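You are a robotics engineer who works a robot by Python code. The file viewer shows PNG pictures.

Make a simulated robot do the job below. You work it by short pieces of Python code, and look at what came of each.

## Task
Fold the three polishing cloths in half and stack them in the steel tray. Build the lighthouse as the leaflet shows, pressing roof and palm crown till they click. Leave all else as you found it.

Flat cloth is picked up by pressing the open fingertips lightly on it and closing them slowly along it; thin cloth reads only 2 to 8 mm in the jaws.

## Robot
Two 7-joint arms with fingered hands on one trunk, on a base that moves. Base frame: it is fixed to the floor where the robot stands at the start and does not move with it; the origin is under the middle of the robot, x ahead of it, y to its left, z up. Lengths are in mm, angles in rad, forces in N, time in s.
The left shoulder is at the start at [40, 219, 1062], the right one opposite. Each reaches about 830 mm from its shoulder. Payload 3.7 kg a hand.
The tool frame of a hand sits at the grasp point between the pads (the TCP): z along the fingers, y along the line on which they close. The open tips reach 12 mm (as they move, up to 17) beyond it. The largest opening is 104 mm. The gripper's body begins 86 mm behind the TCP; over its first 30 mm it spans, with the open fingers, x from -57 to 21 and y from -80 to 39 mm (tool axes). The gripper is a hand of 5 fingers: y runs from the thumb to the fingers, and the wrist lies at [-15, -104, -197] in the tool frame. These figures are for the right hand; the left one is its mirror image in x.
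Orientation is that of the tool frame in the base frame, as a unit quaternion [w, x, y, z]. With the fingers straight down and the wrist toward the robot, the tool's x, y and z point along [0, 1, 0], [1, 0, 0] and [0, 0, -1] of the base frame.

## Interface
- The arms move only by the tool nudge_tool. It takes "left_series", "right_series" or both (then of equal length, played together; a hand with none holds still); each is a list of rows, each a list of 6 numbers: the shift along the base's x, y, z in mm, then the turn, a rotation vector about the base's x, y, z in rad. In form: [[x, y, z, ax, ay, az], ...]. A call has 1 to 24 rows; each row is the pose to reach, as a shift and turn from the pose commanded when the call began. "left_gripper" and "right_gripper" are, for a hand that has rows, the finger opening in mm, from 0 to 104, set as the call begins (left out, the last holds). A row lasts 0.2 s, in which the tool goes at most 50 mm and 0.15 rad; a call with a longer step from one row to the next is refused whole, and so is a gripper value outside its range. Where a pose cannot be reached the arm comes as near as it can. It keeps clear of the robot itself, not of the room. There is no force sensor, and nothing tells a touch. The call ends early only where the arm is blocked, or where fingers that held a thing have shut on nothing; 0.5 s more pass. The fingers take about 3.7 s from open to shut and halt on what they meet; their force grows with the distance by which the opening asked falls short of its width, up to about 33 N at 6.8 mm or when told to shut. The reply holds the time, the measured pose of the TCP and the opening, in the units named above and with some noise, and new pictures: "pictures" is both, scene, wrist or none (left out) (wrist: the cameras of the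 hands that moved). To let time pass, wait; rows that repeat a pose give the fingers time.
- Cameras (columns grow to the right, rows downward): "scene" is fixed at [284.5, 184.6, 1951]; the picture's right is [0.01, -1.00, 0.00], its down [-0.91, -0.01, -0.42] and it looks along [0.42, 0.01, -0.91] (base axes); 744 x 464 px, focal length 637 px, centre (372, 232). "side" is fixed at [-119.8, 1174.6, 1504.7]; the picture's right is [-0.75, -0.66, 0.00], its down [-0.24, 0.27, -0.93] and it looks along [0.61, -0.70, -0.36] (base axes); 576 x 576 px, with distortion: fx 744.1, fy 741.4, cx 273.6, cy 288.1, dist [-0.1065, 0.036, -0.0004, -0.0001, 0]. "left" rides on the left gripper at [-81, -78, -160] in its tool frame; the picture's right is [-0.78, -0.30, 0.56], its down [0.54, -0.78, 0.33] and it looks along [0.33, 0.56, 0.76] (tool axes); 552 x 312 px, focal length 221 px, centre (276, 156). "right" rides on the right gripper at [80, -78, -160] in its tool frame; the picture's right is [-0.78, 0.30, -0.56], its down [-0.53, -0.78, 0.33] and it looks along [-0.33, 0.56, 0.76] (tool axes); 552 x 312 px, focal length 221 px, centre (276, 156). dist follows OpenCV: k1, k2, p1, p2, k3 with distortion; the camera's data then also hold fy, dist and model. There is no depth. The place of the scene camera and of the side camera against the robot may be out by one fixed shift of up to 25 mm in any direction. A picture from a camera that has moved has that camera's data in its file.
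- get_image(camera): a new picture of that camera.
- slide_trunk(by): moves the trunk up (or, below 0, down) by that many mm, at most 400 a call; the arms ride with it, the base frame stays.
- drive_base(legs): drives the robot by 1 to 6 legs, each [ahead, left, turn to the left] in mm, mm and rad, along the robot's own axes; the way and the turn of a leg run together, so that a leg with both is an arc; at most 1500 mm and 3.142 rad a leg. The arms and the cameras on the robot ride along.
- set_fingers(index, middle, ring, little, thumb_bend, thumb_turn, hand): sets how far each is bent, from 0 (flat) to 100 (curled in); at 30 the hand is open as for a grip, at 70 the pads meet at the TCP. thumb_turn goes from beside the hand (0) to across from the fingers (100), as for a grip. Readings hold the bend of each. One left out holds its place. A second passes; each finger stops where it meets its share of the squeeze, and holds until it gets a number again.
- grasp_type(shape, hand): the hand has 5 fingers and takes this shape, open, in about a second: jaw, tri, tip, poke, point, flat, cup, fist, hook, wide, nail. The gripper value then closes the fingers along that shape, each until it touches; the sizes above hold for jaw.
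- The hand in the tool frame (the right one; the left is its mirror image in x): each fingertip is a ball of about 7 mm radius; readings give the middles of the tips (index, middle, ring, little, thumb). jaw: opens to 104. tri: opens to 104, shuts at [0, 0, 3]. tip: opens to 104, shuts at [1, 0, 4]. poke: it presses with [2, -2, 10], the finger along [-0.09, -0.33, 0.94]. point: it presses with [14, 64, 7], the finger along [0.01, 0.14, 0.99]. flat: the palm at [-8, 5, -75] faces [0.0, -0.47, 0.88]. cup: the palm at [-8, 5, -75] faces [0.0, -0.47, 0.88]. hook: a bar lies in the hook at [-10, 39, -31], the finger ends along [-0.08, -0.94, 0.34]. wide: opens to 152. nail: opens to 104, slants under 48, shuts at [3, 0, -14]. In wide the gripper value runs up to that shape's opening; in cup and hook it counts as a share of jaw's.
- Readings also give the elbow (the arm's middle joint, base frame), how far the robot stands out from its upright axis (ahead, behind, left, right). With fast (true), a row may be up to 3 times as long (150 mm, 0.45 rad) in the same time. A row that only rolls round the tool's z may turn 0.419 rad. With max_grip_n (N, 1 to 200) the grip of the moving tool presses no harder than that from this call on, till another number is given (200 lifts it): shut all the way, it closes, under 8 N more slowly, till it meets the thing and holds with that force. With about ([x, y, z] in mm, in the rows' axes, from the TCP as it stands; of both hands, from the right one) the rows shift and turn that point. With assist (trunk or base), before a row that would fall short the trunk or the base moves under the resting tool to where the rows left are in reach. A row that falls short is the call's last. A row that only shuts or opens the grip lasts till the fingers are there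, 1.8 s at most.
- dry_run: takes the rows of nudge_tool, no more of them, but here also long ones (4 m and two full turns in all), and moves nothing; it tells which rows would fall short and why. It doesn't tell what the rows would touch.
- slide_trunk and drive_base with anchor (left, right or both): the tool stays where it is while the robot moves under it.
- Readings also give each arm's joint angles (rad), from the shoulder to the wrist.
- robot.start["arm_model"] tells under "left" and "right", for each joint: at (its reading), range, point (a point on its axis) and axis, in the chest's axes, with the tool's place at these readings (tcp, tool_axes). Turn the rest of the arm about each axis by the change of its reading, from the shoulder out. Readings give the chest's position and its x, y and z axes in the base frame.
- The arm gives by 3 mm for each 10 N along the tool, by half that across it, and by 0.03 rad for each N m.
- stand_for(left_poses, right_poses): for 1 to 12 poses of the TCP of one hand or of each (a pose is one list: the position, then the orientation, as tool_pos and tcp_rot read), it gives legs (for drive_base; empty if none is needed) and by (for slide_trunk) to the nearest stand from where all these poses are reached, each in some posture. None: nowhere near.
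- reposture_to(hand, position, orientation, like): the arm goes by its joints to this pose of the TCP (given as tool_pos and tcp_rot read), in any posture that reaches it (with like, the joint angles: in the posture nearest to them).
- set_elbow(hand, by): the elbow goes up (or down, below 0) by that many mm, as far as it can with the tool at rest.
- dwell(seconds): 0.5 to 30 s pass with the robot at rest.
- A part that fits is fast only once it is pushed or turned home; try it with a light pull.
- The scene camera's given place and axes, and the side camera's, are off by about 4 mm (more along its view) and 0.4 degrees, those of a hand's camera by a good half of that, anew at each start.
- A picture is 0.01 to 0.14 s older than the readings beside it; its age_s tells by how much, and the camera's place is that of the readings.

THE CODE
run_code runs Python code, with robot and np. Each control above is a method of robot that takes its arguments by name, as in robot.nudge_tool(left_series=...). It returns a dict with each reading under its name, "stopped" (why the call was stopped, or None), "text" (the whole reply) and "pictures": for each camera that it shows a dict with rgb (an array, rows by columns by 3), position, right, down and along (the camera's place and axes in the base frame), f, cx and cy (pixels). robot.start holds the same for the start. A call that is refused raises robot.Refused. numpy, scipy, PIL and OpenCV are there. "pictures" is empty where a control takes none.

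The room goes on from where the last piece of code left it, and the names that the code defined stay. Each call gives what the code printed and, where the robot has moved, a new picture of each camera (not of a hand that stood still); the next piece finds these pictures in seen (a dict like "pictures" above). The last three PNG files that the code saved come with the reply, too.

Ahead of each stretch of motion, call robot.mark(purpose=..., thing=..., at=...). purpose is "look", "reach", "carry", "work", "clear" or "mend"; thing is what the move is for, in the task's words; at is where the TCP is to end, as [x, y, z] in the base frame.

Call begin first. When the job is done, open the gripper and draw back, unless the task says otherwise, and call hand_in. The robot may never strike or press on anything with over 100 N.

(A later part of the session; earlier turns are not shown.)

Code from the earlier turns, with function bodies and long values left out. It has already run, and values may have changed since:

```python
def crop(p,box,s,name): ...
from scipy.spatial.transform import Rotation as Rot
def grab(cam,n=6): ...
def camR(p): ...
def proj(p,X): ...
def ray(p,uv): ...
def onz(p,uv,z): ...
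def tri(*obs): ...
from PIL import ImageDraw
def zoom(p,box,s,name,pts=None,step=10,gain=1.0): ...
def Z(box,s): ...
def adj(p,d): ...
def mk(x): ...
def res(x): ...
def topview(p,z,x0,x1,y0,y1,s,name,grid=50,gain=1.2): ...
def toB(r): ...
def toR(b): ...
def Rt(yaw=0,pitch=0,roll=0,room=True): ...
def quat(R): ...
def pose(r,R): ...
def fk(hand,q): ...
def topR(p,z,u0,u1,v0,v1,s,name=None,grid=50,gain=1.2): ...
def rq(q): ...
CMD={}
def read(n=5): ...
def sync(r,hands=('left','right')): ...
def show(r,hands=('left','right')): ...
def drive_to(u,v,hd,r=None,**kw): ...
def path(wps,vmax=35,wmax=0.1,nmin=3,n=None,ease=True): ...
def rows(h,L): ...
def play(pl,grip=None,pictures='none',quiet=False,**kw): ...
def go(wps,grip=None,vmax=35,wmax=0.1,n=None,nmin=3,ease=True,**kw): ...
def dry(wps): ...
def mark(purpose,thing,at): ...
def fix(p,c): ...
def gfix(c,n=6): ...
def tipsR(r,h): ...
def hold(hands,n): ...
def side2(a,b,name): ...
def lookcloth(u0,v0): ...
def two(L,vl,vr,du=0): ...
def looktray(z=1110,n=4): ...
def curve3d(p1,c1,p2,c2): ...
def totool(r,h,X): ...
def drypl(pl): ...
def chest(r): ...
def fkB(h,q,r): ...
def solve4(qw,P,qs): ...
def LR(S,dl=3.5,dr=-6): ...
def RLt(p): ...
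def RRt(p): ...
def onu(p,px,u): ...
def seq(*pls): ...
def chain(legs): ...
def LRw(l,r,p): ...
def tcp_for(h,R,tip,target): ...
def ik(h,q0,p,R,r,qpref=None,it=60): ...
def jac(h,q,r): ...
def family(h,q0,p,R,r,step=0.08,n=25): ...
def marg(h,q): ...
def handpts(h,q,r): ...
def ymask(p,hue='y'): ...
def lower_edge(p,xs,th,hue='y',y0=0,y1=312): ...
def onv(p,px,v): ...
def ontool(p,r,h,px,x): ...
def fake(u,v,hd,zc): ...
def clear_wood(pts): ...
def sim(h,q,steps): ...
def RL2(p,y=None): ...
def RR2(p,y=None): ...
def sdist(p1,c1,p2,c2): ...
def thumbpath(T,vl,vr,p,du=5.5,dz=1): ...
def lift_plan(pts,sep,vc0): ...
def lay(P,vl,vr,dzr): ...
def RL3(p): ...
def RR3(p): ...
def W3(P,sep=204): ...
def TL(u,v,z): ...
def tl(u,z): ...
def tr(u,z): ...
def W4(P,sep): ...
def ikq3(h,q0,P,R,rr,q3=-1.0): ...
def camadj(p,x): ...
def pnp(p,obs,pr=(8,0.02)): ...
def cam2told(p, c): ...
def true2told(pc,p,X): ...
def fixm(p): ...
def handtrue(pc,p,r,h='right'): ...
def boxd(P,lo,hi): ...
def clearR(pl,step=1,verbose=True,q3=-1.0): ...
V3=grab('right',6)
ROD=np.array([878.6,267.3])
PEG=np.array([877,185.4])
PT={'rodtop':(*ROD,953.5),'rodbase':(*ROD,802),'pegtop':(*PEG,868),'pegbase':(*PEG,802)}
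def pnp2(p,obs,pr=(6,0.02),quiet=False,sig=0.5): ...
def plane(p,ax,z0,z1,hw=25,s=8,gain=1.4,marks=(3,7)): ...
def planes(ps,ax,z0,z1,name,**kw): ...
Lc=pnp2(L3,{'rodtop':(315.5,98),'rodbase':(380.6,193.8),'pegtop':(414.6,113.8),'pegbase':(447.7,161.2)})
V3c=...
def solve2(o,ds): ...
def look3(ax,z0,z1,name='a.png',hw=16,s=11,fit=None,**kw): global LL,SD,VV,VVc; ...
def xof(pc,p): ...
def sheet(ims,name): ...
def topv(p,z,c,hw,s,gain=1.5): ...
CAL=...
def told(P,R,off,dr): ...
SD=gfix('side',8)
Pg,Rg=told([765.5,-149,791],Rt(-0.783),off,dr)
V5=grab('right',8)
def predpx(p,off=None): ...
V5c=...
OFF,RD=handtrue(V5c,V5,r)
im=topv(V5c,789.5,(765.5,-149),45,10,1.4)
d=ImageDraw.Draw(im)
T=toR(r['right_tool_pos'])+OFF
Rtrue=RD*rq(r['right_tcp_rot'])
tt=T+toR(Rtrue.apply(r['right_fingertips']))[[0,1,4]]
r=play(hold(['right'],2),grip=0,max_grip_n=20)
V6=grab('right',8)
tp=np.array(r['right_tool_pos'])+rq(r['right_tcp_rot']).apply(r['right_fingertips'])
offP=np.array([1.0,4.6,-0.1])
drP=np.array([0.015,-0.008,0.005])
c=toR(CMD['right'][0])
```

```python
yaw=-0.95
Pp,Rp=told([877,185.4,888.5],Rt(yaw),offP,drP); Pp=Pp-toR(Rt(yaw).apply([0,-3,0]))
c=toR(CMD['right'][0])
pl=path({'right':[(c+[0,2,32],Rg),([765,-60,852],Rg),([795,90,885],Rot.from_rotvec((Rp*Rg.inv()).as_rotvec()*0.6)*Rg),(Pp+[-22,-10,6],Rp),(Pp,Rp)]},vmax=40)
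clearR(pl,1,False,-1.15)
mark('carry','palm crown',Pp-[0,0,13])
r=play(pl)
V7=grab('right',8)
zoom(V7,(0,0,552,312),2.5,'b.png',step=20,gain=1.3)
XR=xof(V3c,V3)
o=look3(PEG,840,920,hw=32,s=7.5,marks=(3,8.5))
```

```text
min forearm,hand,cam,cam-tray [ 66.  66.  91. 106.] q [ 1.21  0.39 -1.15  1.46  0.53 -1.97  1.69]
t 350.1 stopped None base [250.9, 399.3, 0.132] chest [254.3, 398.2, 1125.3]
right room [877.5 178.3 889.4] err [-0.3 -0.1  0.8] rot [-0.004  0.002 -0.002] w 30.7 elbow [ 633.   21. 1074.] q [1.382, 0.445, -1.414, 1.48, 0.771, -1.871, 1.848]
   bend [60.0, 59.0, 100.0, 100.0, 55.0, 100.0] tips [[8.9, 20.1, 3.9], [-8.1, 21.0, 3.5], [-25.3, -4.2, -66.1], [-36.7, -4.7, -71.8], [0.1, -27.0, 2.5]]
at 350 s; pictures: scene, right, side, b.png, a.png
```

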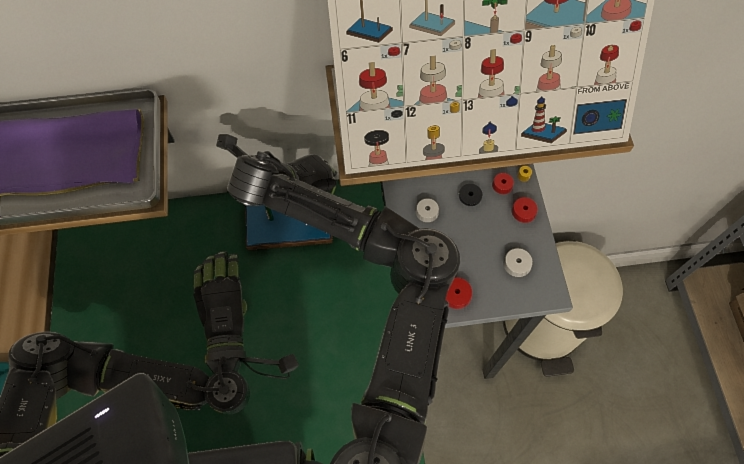

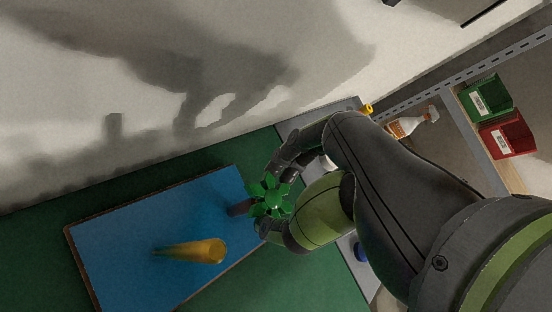

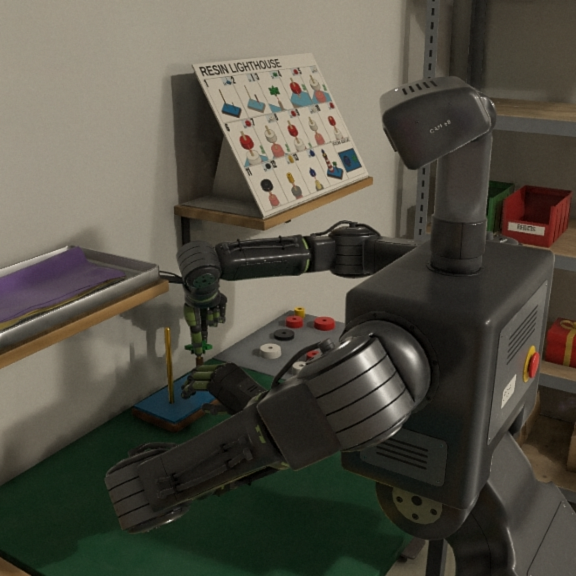

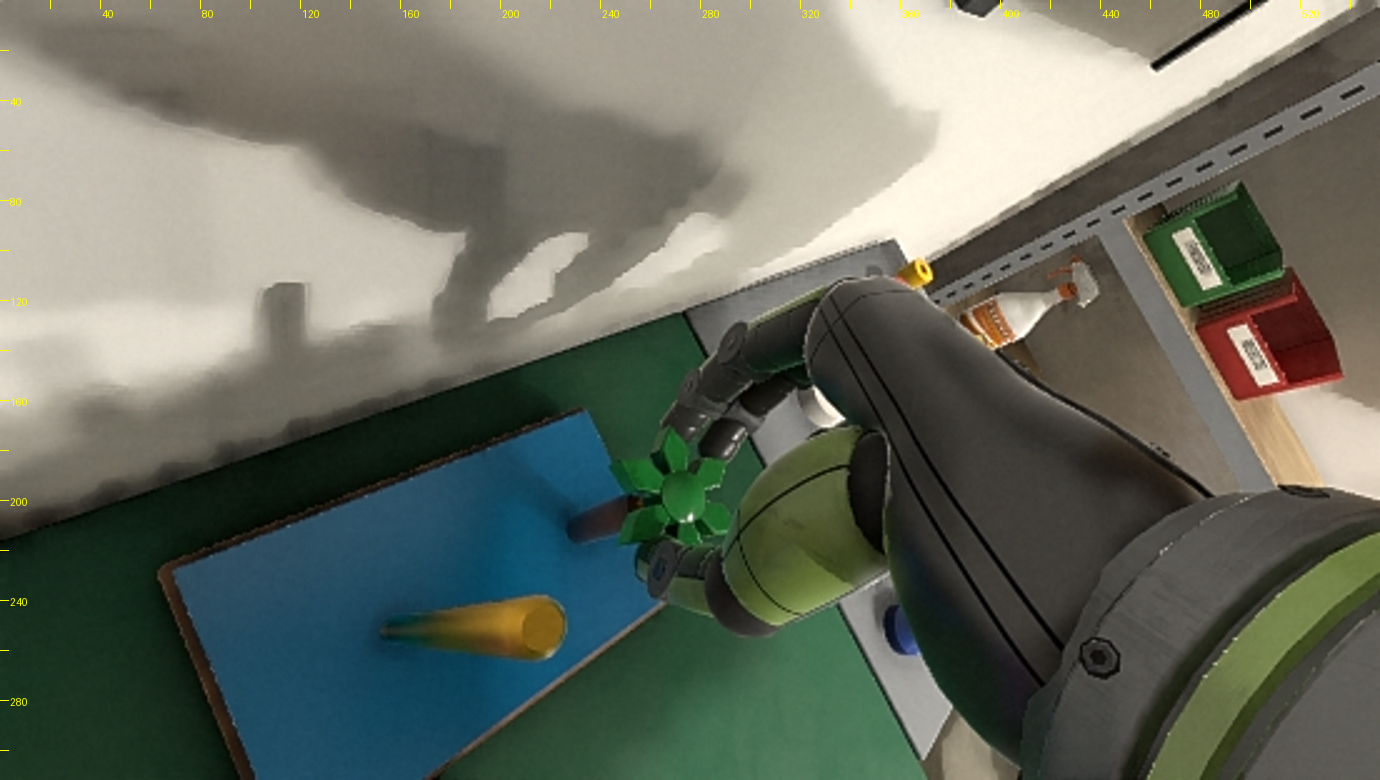

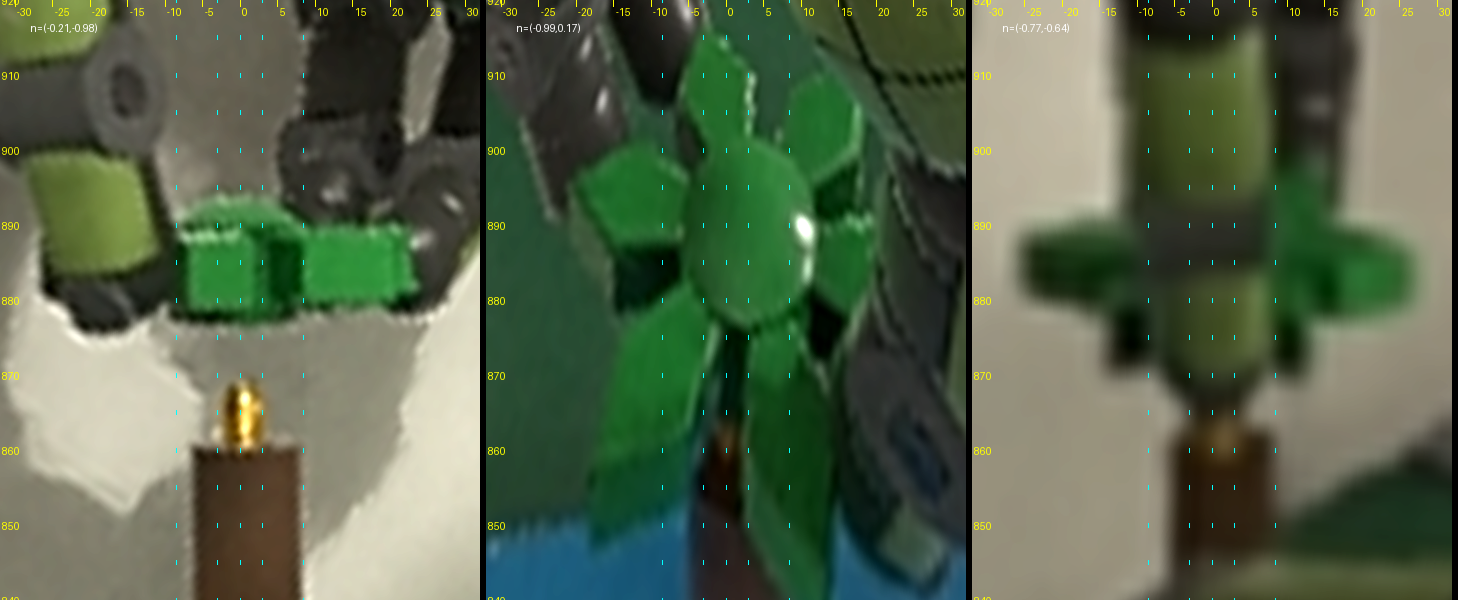

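```python
for k,px in {'bl':(98.8,158.2),'br':(238.6,173),'fr':(241.2,247.6),'fl':(77.6,264.2)}.items():
    PT[k]=tuple(toR(onz(V3c,px,802))); print(k,np.round(PT[k],1))
V7c=pnp2(V7,{'rodtop':(217.2,251.2),'rodbase':(156,252.6),'bl':(69.4,228.2),'br':(233.4,164),'lantern':(368.7,108.2),'pegbase':(232,210.8)})
handtrue(V7c,V7,r); XR=xof(V7c,V7)
Lq=dict(Lc); Lq['rgb']=LL['rgb']
o=planes([Lq,V7c,SD],PEG,795,905,'a.png',hw=28,s=9,marks=(3,8.5),gain=1.7)
o2=planes([Lq,V7c],ROD,795,970,'b.png',hw=20,s=6,marks=(4.5,),gain=1.5)
```

```text
bl [931.2 314.2 802. ]
br [926.5 152.2 802. ]
fr [824.9 156.5 802. ]
fl [830.4 316.3 802. ]
dpos [-1.   5.4  1.6] drot [ 0.01  -0.006  0.002] {'rodtop': [-0.3, 0.1], 'rodbase': [1.8, -0.3], 'bl': [-0.8, 0.0], 'br': [1.3, -0.3], 'lantern': [-0.6, 0.3], 'pegbase': [-1.1, 0.3]}
true TCP [879.2 183.1 891.7] offset [1.7 4.8 2.3] drot [ 0.01  -0.006  0.002]
at 350 s; pictures: a.png, b.png
```

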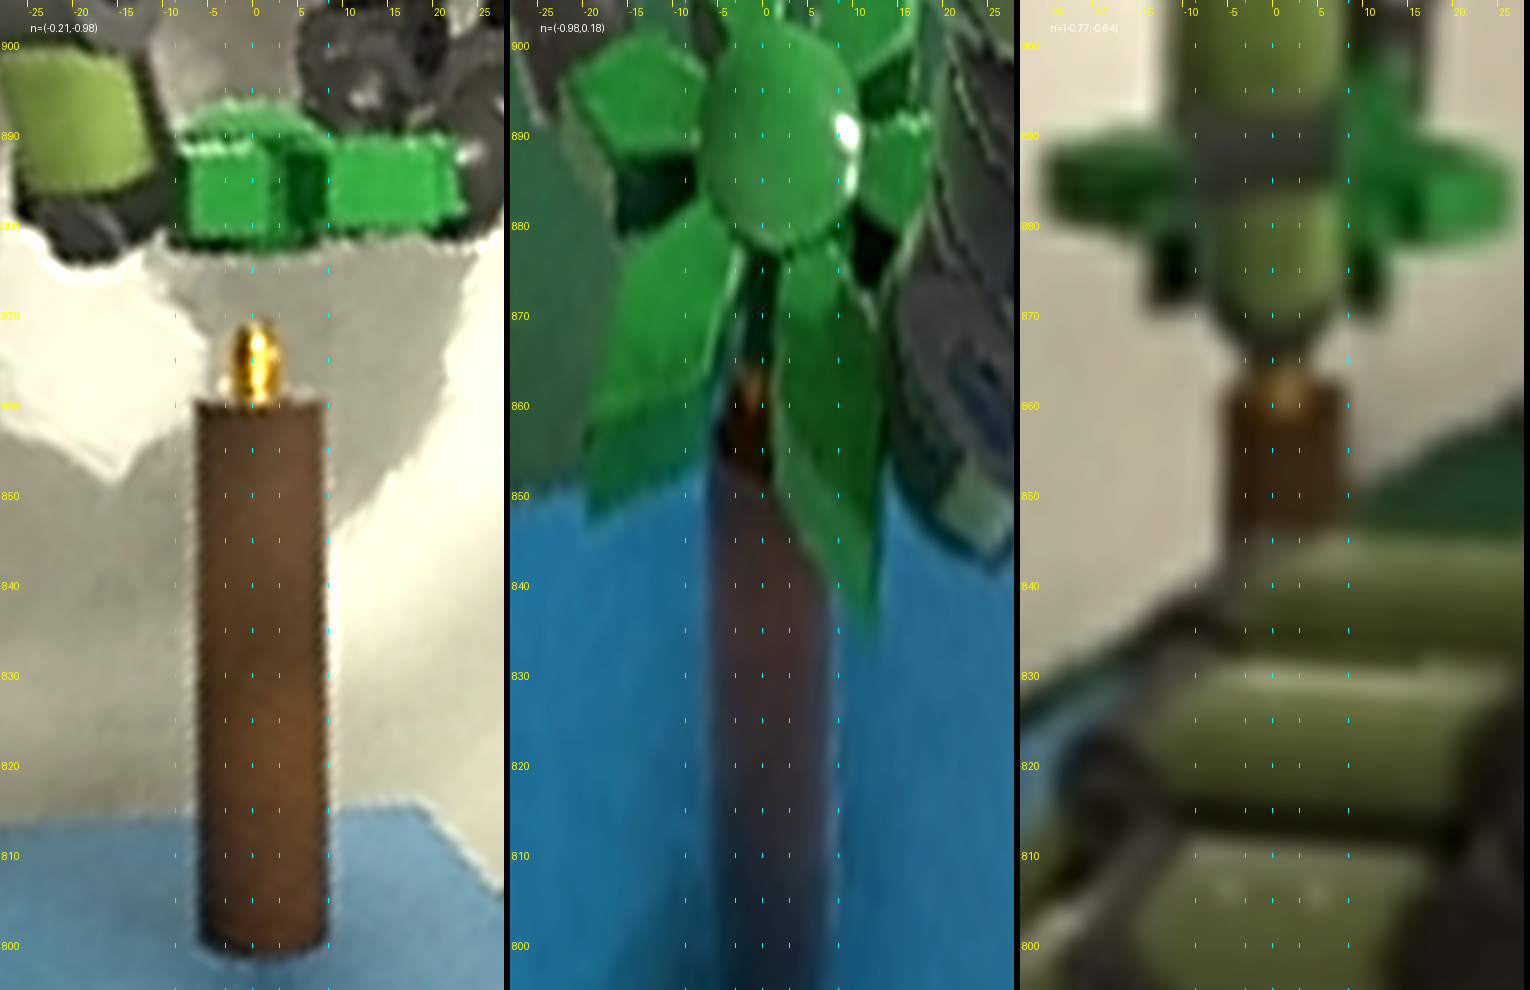

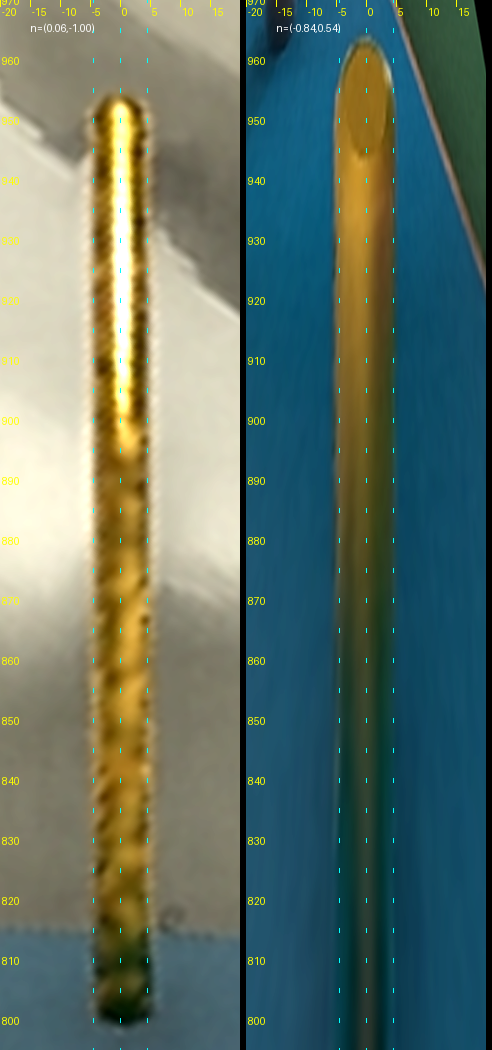

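```python
c=toR(CMD['right'][0])+[0.65,-0.7,0]
pl=chain([({'right':[([c[0],c[1],883],Rp)]},dict(n=2,ease=False)),({'right':[([c[0],c[1],877.3],Rp)]},dict(n=3,ease=False))])
r=play(pl)
o=look3(PEG,835,905,hw=28,s=9,marks=(3,8.5),gain=1.7)
```

```text
t 351.5 stopped None base [250.9, 399.3, 0.132] chest [254.4, 398.1, 1125.3]
right room [877.7 177.6 877. ] err [-0.7 -0.1 -0.3] rot [-0.001  0.    -0.   ] w 30.4 elbow [ 632.   21. 1067.] q [1.361, 0.445, -1.419, 1.475, 0.754, -1.852, 1.855]
   bend [60.0, 59.0, 100.0, 100.0, 55.0, 100.0] tips [[8.9, 20.1, 3.9], [-8.1, 21.0, 3.5], [-25.3, -4.2, -66.1], [-36.7, -4.7, -71.8], [0.1, -27.0, 2.5]]
at 351 s; pictures: scene, right, side, a.png
```

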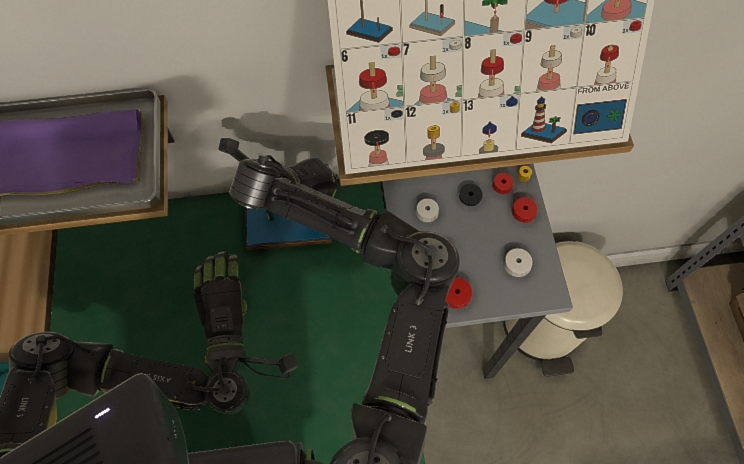

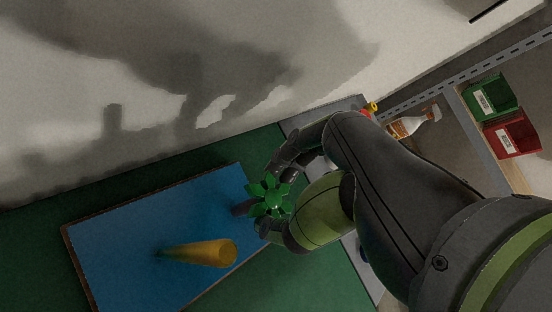

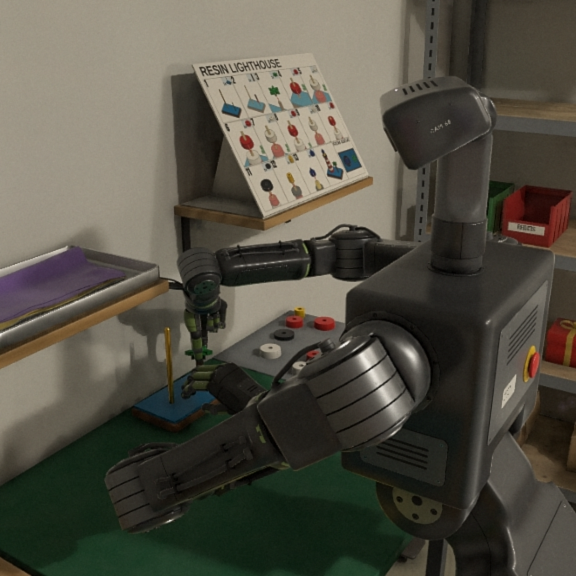

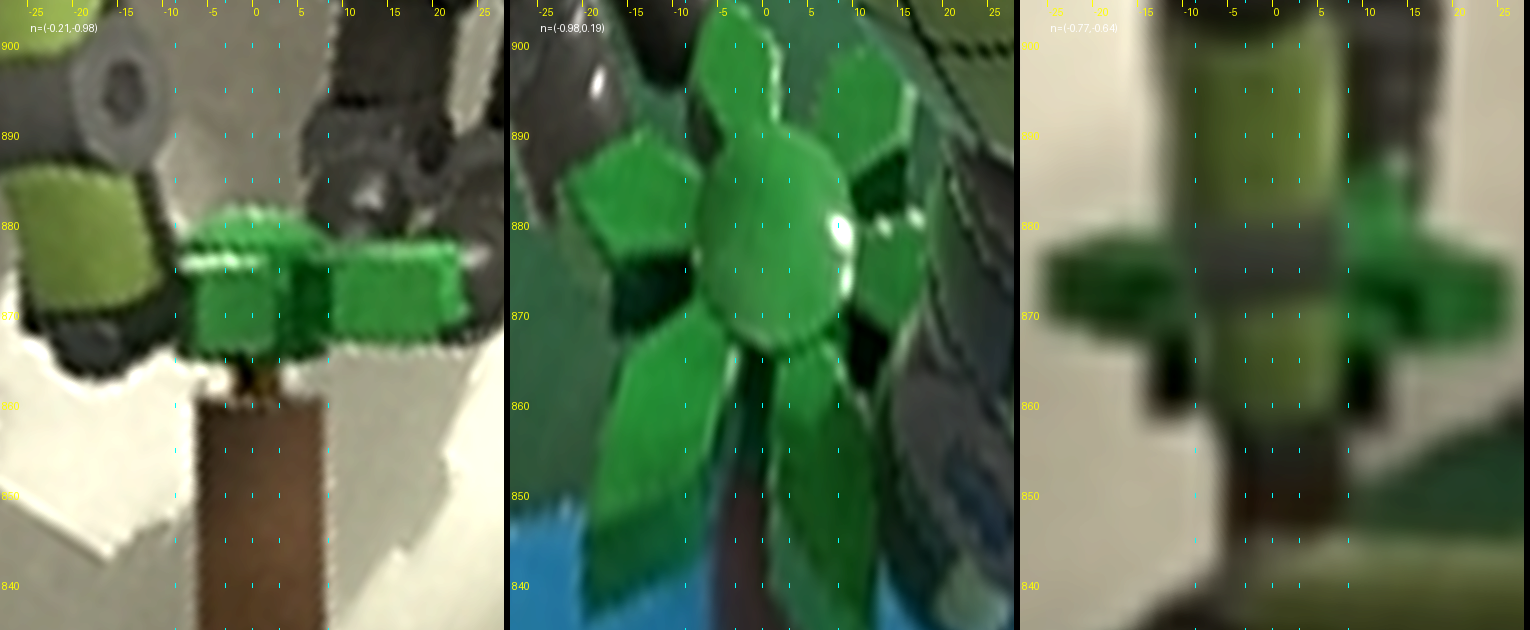

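```python
c=toR(CMD['right'][0])
mark('work','palm crown',[c[0],c[1],870])
r=go({'right':[([c[0]+0.3,c[1],868.5],Rp)]},n=5,ease=False)
o=look3(PEG,835,905,hw=28,s=9,marks=(3,8.5),gain=1.7)
print(r['text'])
```

```text
t 352.7 stopped None base [250.9, 399.3, 0.132] chest [252.9, 398.0, 1125.6]
right room [878.6 177.9 874.7] err [-0.1  0.3  6.2] rot [-0.002 -0.004 -0.   ] w 30.4 elbow [ 632.   22. 1065.] q [1.354, 0.442, -1.419, 1.468, 0.745, -1.843, 1.855]
   bend [60.0, 59.0, 100.0, 100.0, 58.0, 100.0] tips [[8.9, 20.1, 3.9], [-8.1, 21.0, 3.5], [-25.3, -4.2, -66.1], [-36.7, -4.7, -71.8], [-0.8, -26.4, 2.7]]
time: 352.7
left_tool_pos: [694.6, 432.9, 881.0]
left_tcp_rot: [0.314, 0.576, 0.663, 0.361]
left_width: 21.6
left_shape: jaw
left_bend: [62.0, 63.0, 62.0, 63.0, 62.0, 100.0]
left_fingertips: [[-5.6, 16.8, 4.4], [11.4, 16.5, 3.2], [27.6, 16.7, 0.0], [42.9, 18.7, -12.2], [0.7, -17.5, 3.1]]
left_joint angles: [0.935, 0.229, -1.824, 1.979, -0.782, -1.869, 1.627]
left_elbow: [501.0, 707.0, 935.9]
right_tool_pos: [845.8, 297.1, 874.7]
right_tcp_rot: [0.008, 0.93, 0.368, -0.004]
right_width: 30.4
right_shape: tri
right_bend: [60.0, 59.0, 100.0, 100.0, 58.0, 100.0]
right_fingertips: [[8.9, 20.1, 3.9], [-8.1, 21.0, 3.5], [-25.3, -4.2, -66.1], [-36.7, -4.7, -71.8], [-0.8, -26.4, 2.7]]
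right_joint angles: [1.354, 0.442, -1.419, 1.468, 0.745, -1.843, 1.855]
right_elbow: [623.0, 109.0, 1064.9]
right joints allow a turn about the tool's z of: [1.222, -3.142]
trunk travel left (down, up): [-363.0, 108.0]
robot x, y, heading: [250.9, 399.3, 0.132]
stands out: [620.0, 370.0, 340.0, 410.0]
chest position: [252.9, 398.0, 1125.6]
chest axes: [[0.9909, 0.1344, -0.001], [-0.1344, 0.9909, 0.0004], [0.001, -0.0003, 1.0]]
at 353 s; pictures: scene, side, a.png
```

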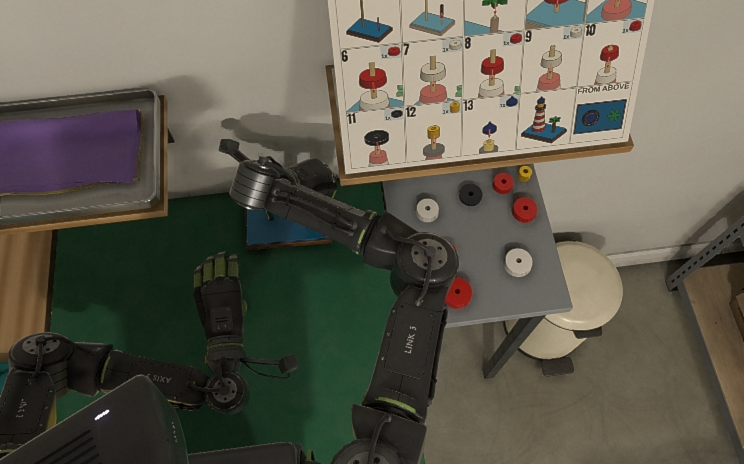

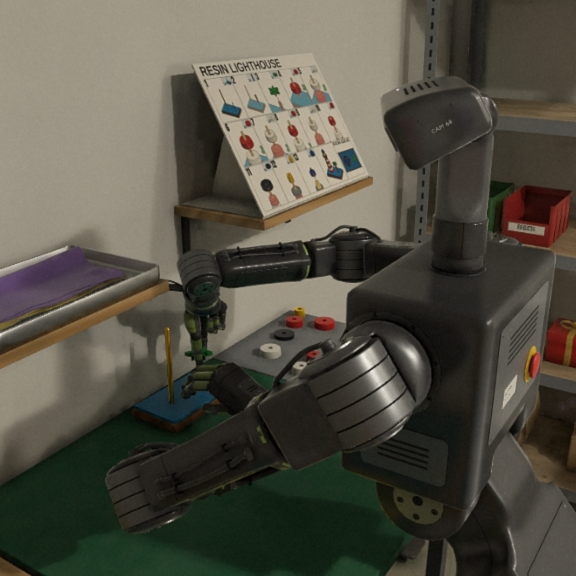

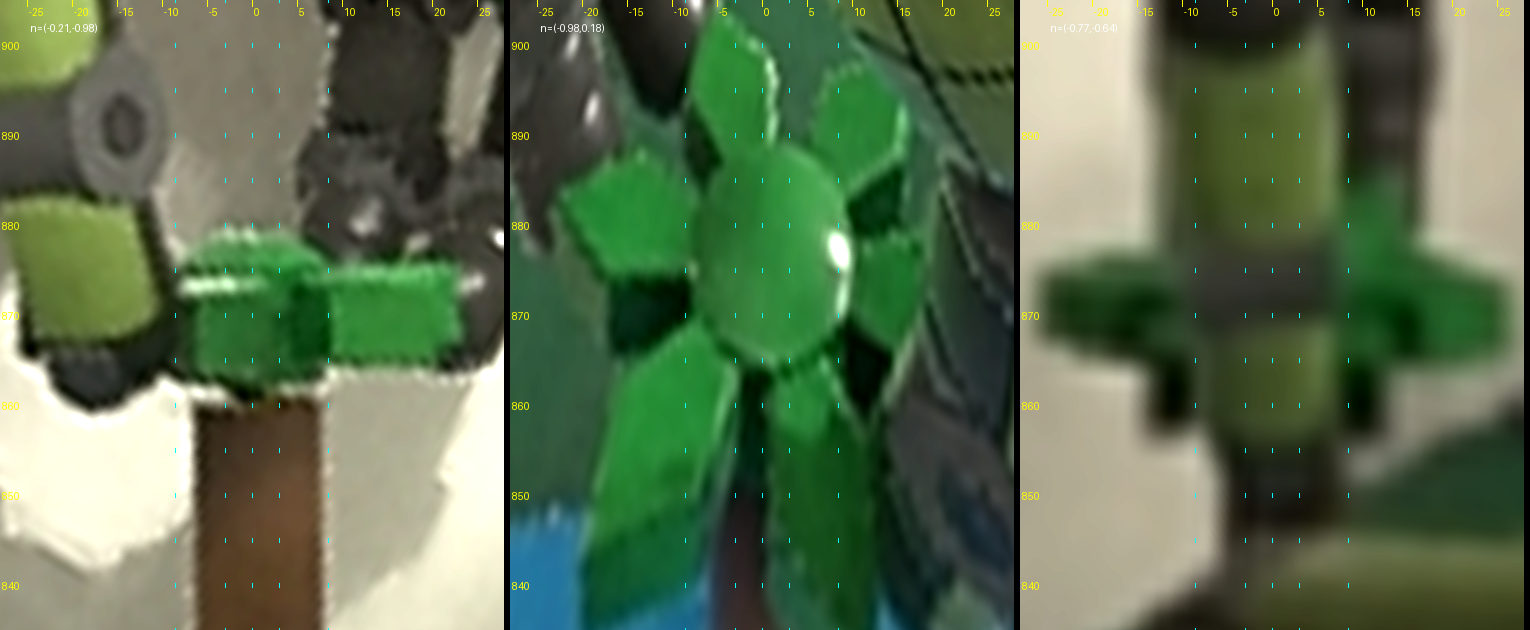

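```python
c=toR(CMD['right'][0])
r=go({'right':[([c[0],c[1],864.2],Rp)]},n=3,ease=False,grip=0,max_grip_n=33)
o=look3(PEG,835,905,hw=28,s=9,marks=(3,8.5),gain=1.7)
```

```text
t 353.6 stopped None base [250.9, 399.3, 0.132] chest [251.7, 398.4, 1125.4]
right room [879.1 178.3 873.9] err [0.4 0.6 9.7] rot [-0.002 -0.008 -0.   ] w 27.7 elbow [ 632.   22. 1064.] q [1.351, 0.44, -1.419, 1.461, 0.742, -1.838, 1.854]
   bend [61.0, 60.0, 100.0, 100.0, 58.0, 100.0] tips [[7.1, 19.9, 3.2], [-8.5, 21.6, 2.3], [-25.3, -4.2, -66.1], [-36.7, -4.7, -71.8], [-2.3, -26.0, 1.8]]
at 354 s; pictures: scene, side, a.png
```

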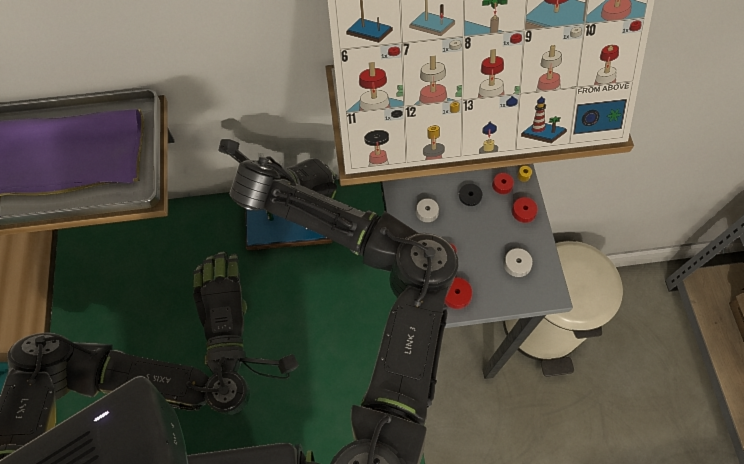

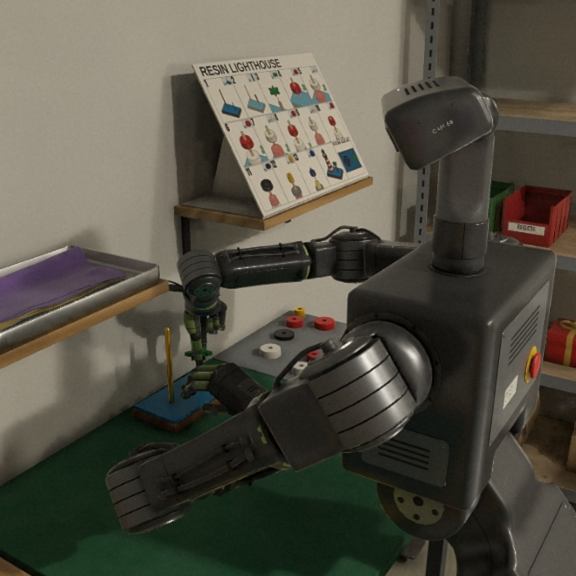

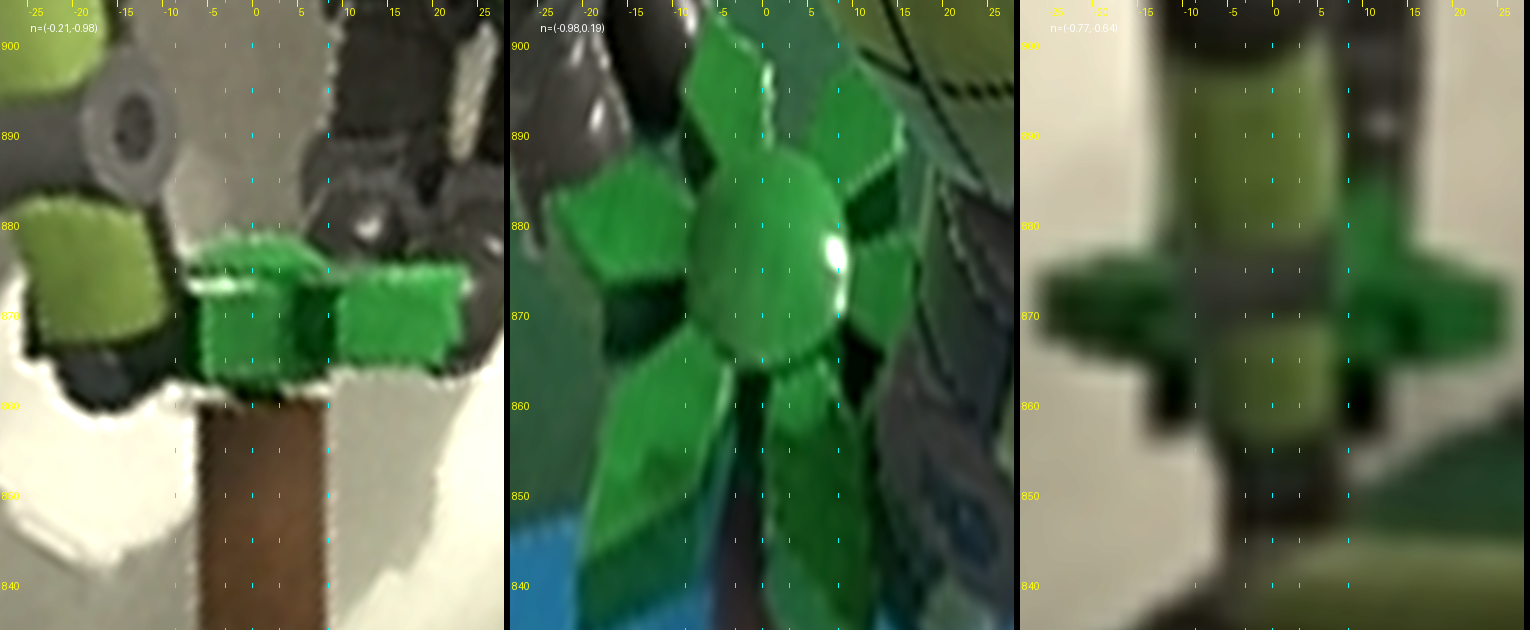

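```python
c=toR(CMD['right'][0])
r=go({'right':[([c[0]-0.5,c[1]-0.3,858.0],Rp)]},n=3,ease=False)
o=look3(PEG,835,905,hw=28,s=9,marks=(3,8.5),gain=1.7)
```

```text
t 354.3 stopped None base [250.9, 399.3, 0.132] chest [251.2, 398.4, 1125.5]
right room [878.7 178.  872.3] err [ 0.5  0.7 14.3] rot [-0.001 -0.012 -0.   ] w 27.7 elbow [ 631.   22. 1063.] q [1.346, 0.442, -1.419, 1.464, 0.735, -1.834, 1.857]
   bend [61.0, 60.0, 100.0, 100.0, 58.0, 100.0] tips [[7.1, 19.9, 3.2], [-8.5, 21.6, 2.3], [-25.3, -4.2, -66.1], [-36.7, -4.7, -71.8], [-2.2, -24.8, 1.8]]
at 354 s; pictures: scene, side, a.png
```

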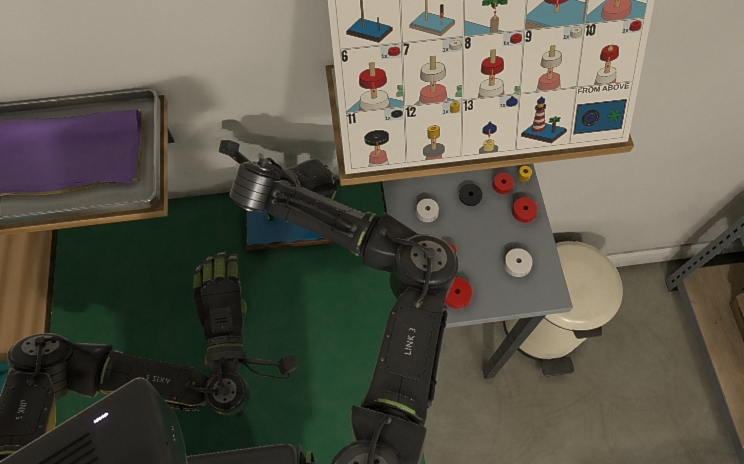

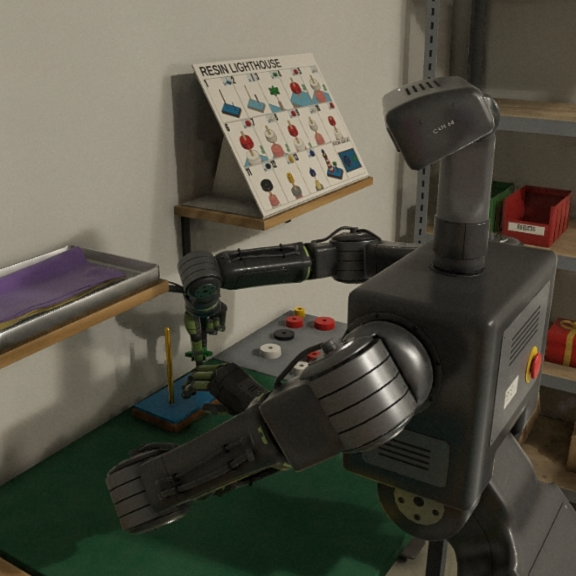

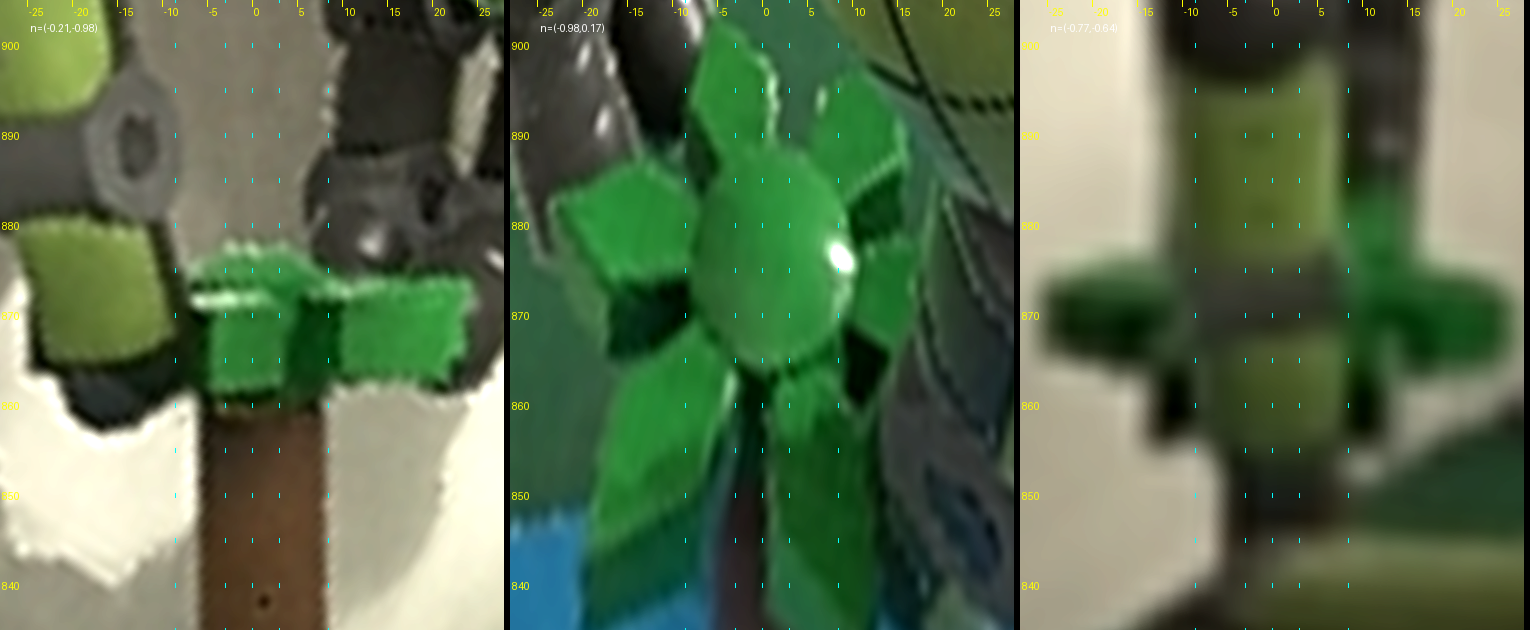

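```python
c=toR(CMD['right'][0])
r=go({'right':[([c[0]+0.2,c[1]+0.3,874.6],Rp)]},n=4)
o=look3(PEG,795,895,hw=28,s=9,marks=(3,8.5),gain=1.7)
```

```text
t 355.3 stopped None base [250.9, 399.3, 0.132] chest [254.5, 398.1, 1125.4]
right room [878.6 178.1 873.9] err [ 0.2  0.5 -0.7] rot [-0.003 -0.     0.002] w 27.1 elbow [ 632.   22. 1064.] q [1.349, 0.443, -1.414, 1.473, 0.742, -1.85, 1.852]
   bend [61.0, 59.0, 100.0, 100.0, 58.0, 100.0] tips [[7.1, 19.9, 3.2], [-8.5, 21.6, 2.3], [-25.3, -4.2, -66.1], [-36.7, -4.7, -71.8], [-0.6, -26.5, 1.7]]
at 355 s; pictures: scene, side, a.png
```

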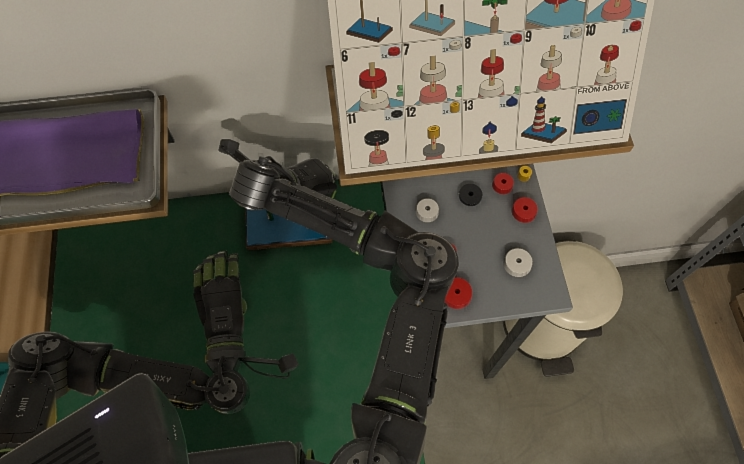

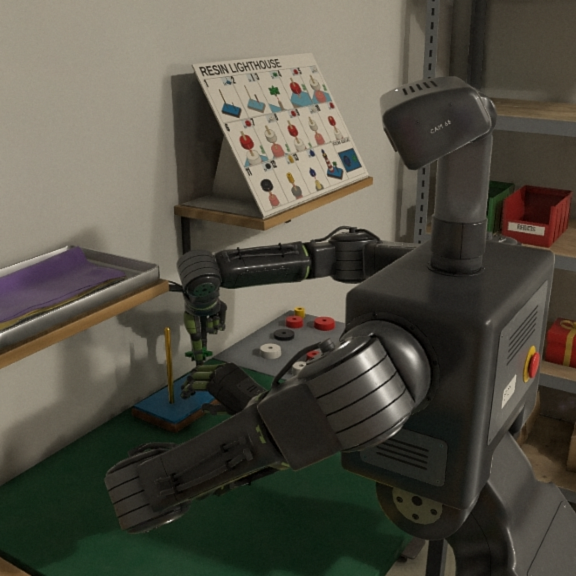

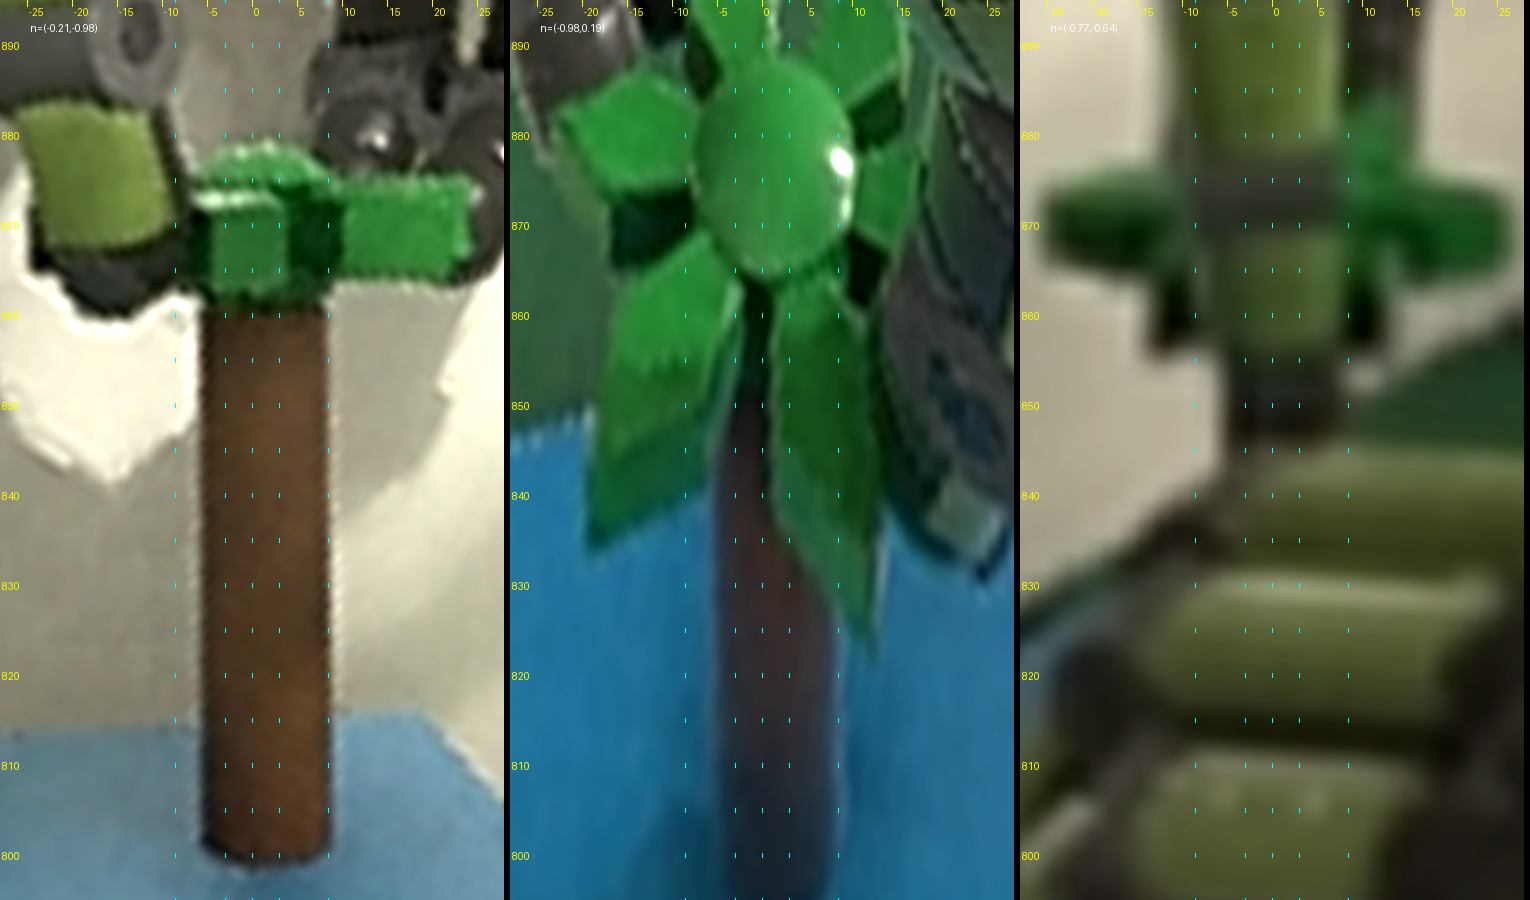

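```python
LLa=LL
c=toR(CMD['right'][0])
r=go({'right':[([c[0],c[1],876.8],Rp)]},n=2,ease=False)
o=look3(PEG,795,895,hw=28,s=9,marks=(3,8.5),gain=1.7)
Lq=dict(Lc); Lq['rgb']=LL['rgb']; Lq0=dict(Lc); Lq0['rgb']=LLa['rgb']
o=planes([Lq0,Lq],PEG,755,895,'b.png',hw=55,s=6.5,marks=(3,8.5),gain=1.7)
```

```text
t 356.1 stopped None base [250.9, 399.3, 0.132] chest [254.7, 398.1, 1125.5]
right room [877.9 177.5 875.8] err [-0.5 -0.1 -1. ] rot [-0.006  0.001 -0.   ] w 25.4 elbow [ 632.   21. 1065.] q [1.353, 0.443, -1.41, 1.477, 0.744, -1.855, 1.85]
   bend [61.0, 60.0, 100.0, 100.0, 58.0, 100.0] tips [[7.1, 19.9, 3.2], [-7.9, 21.0, 4.3], [-25.3, -4.2, -66.1], [-36.7, -4.7, -71.8], [-1.8, -25.6, 3.2]]
at 356 s; pictures: scene, side, a.png, b.png
```

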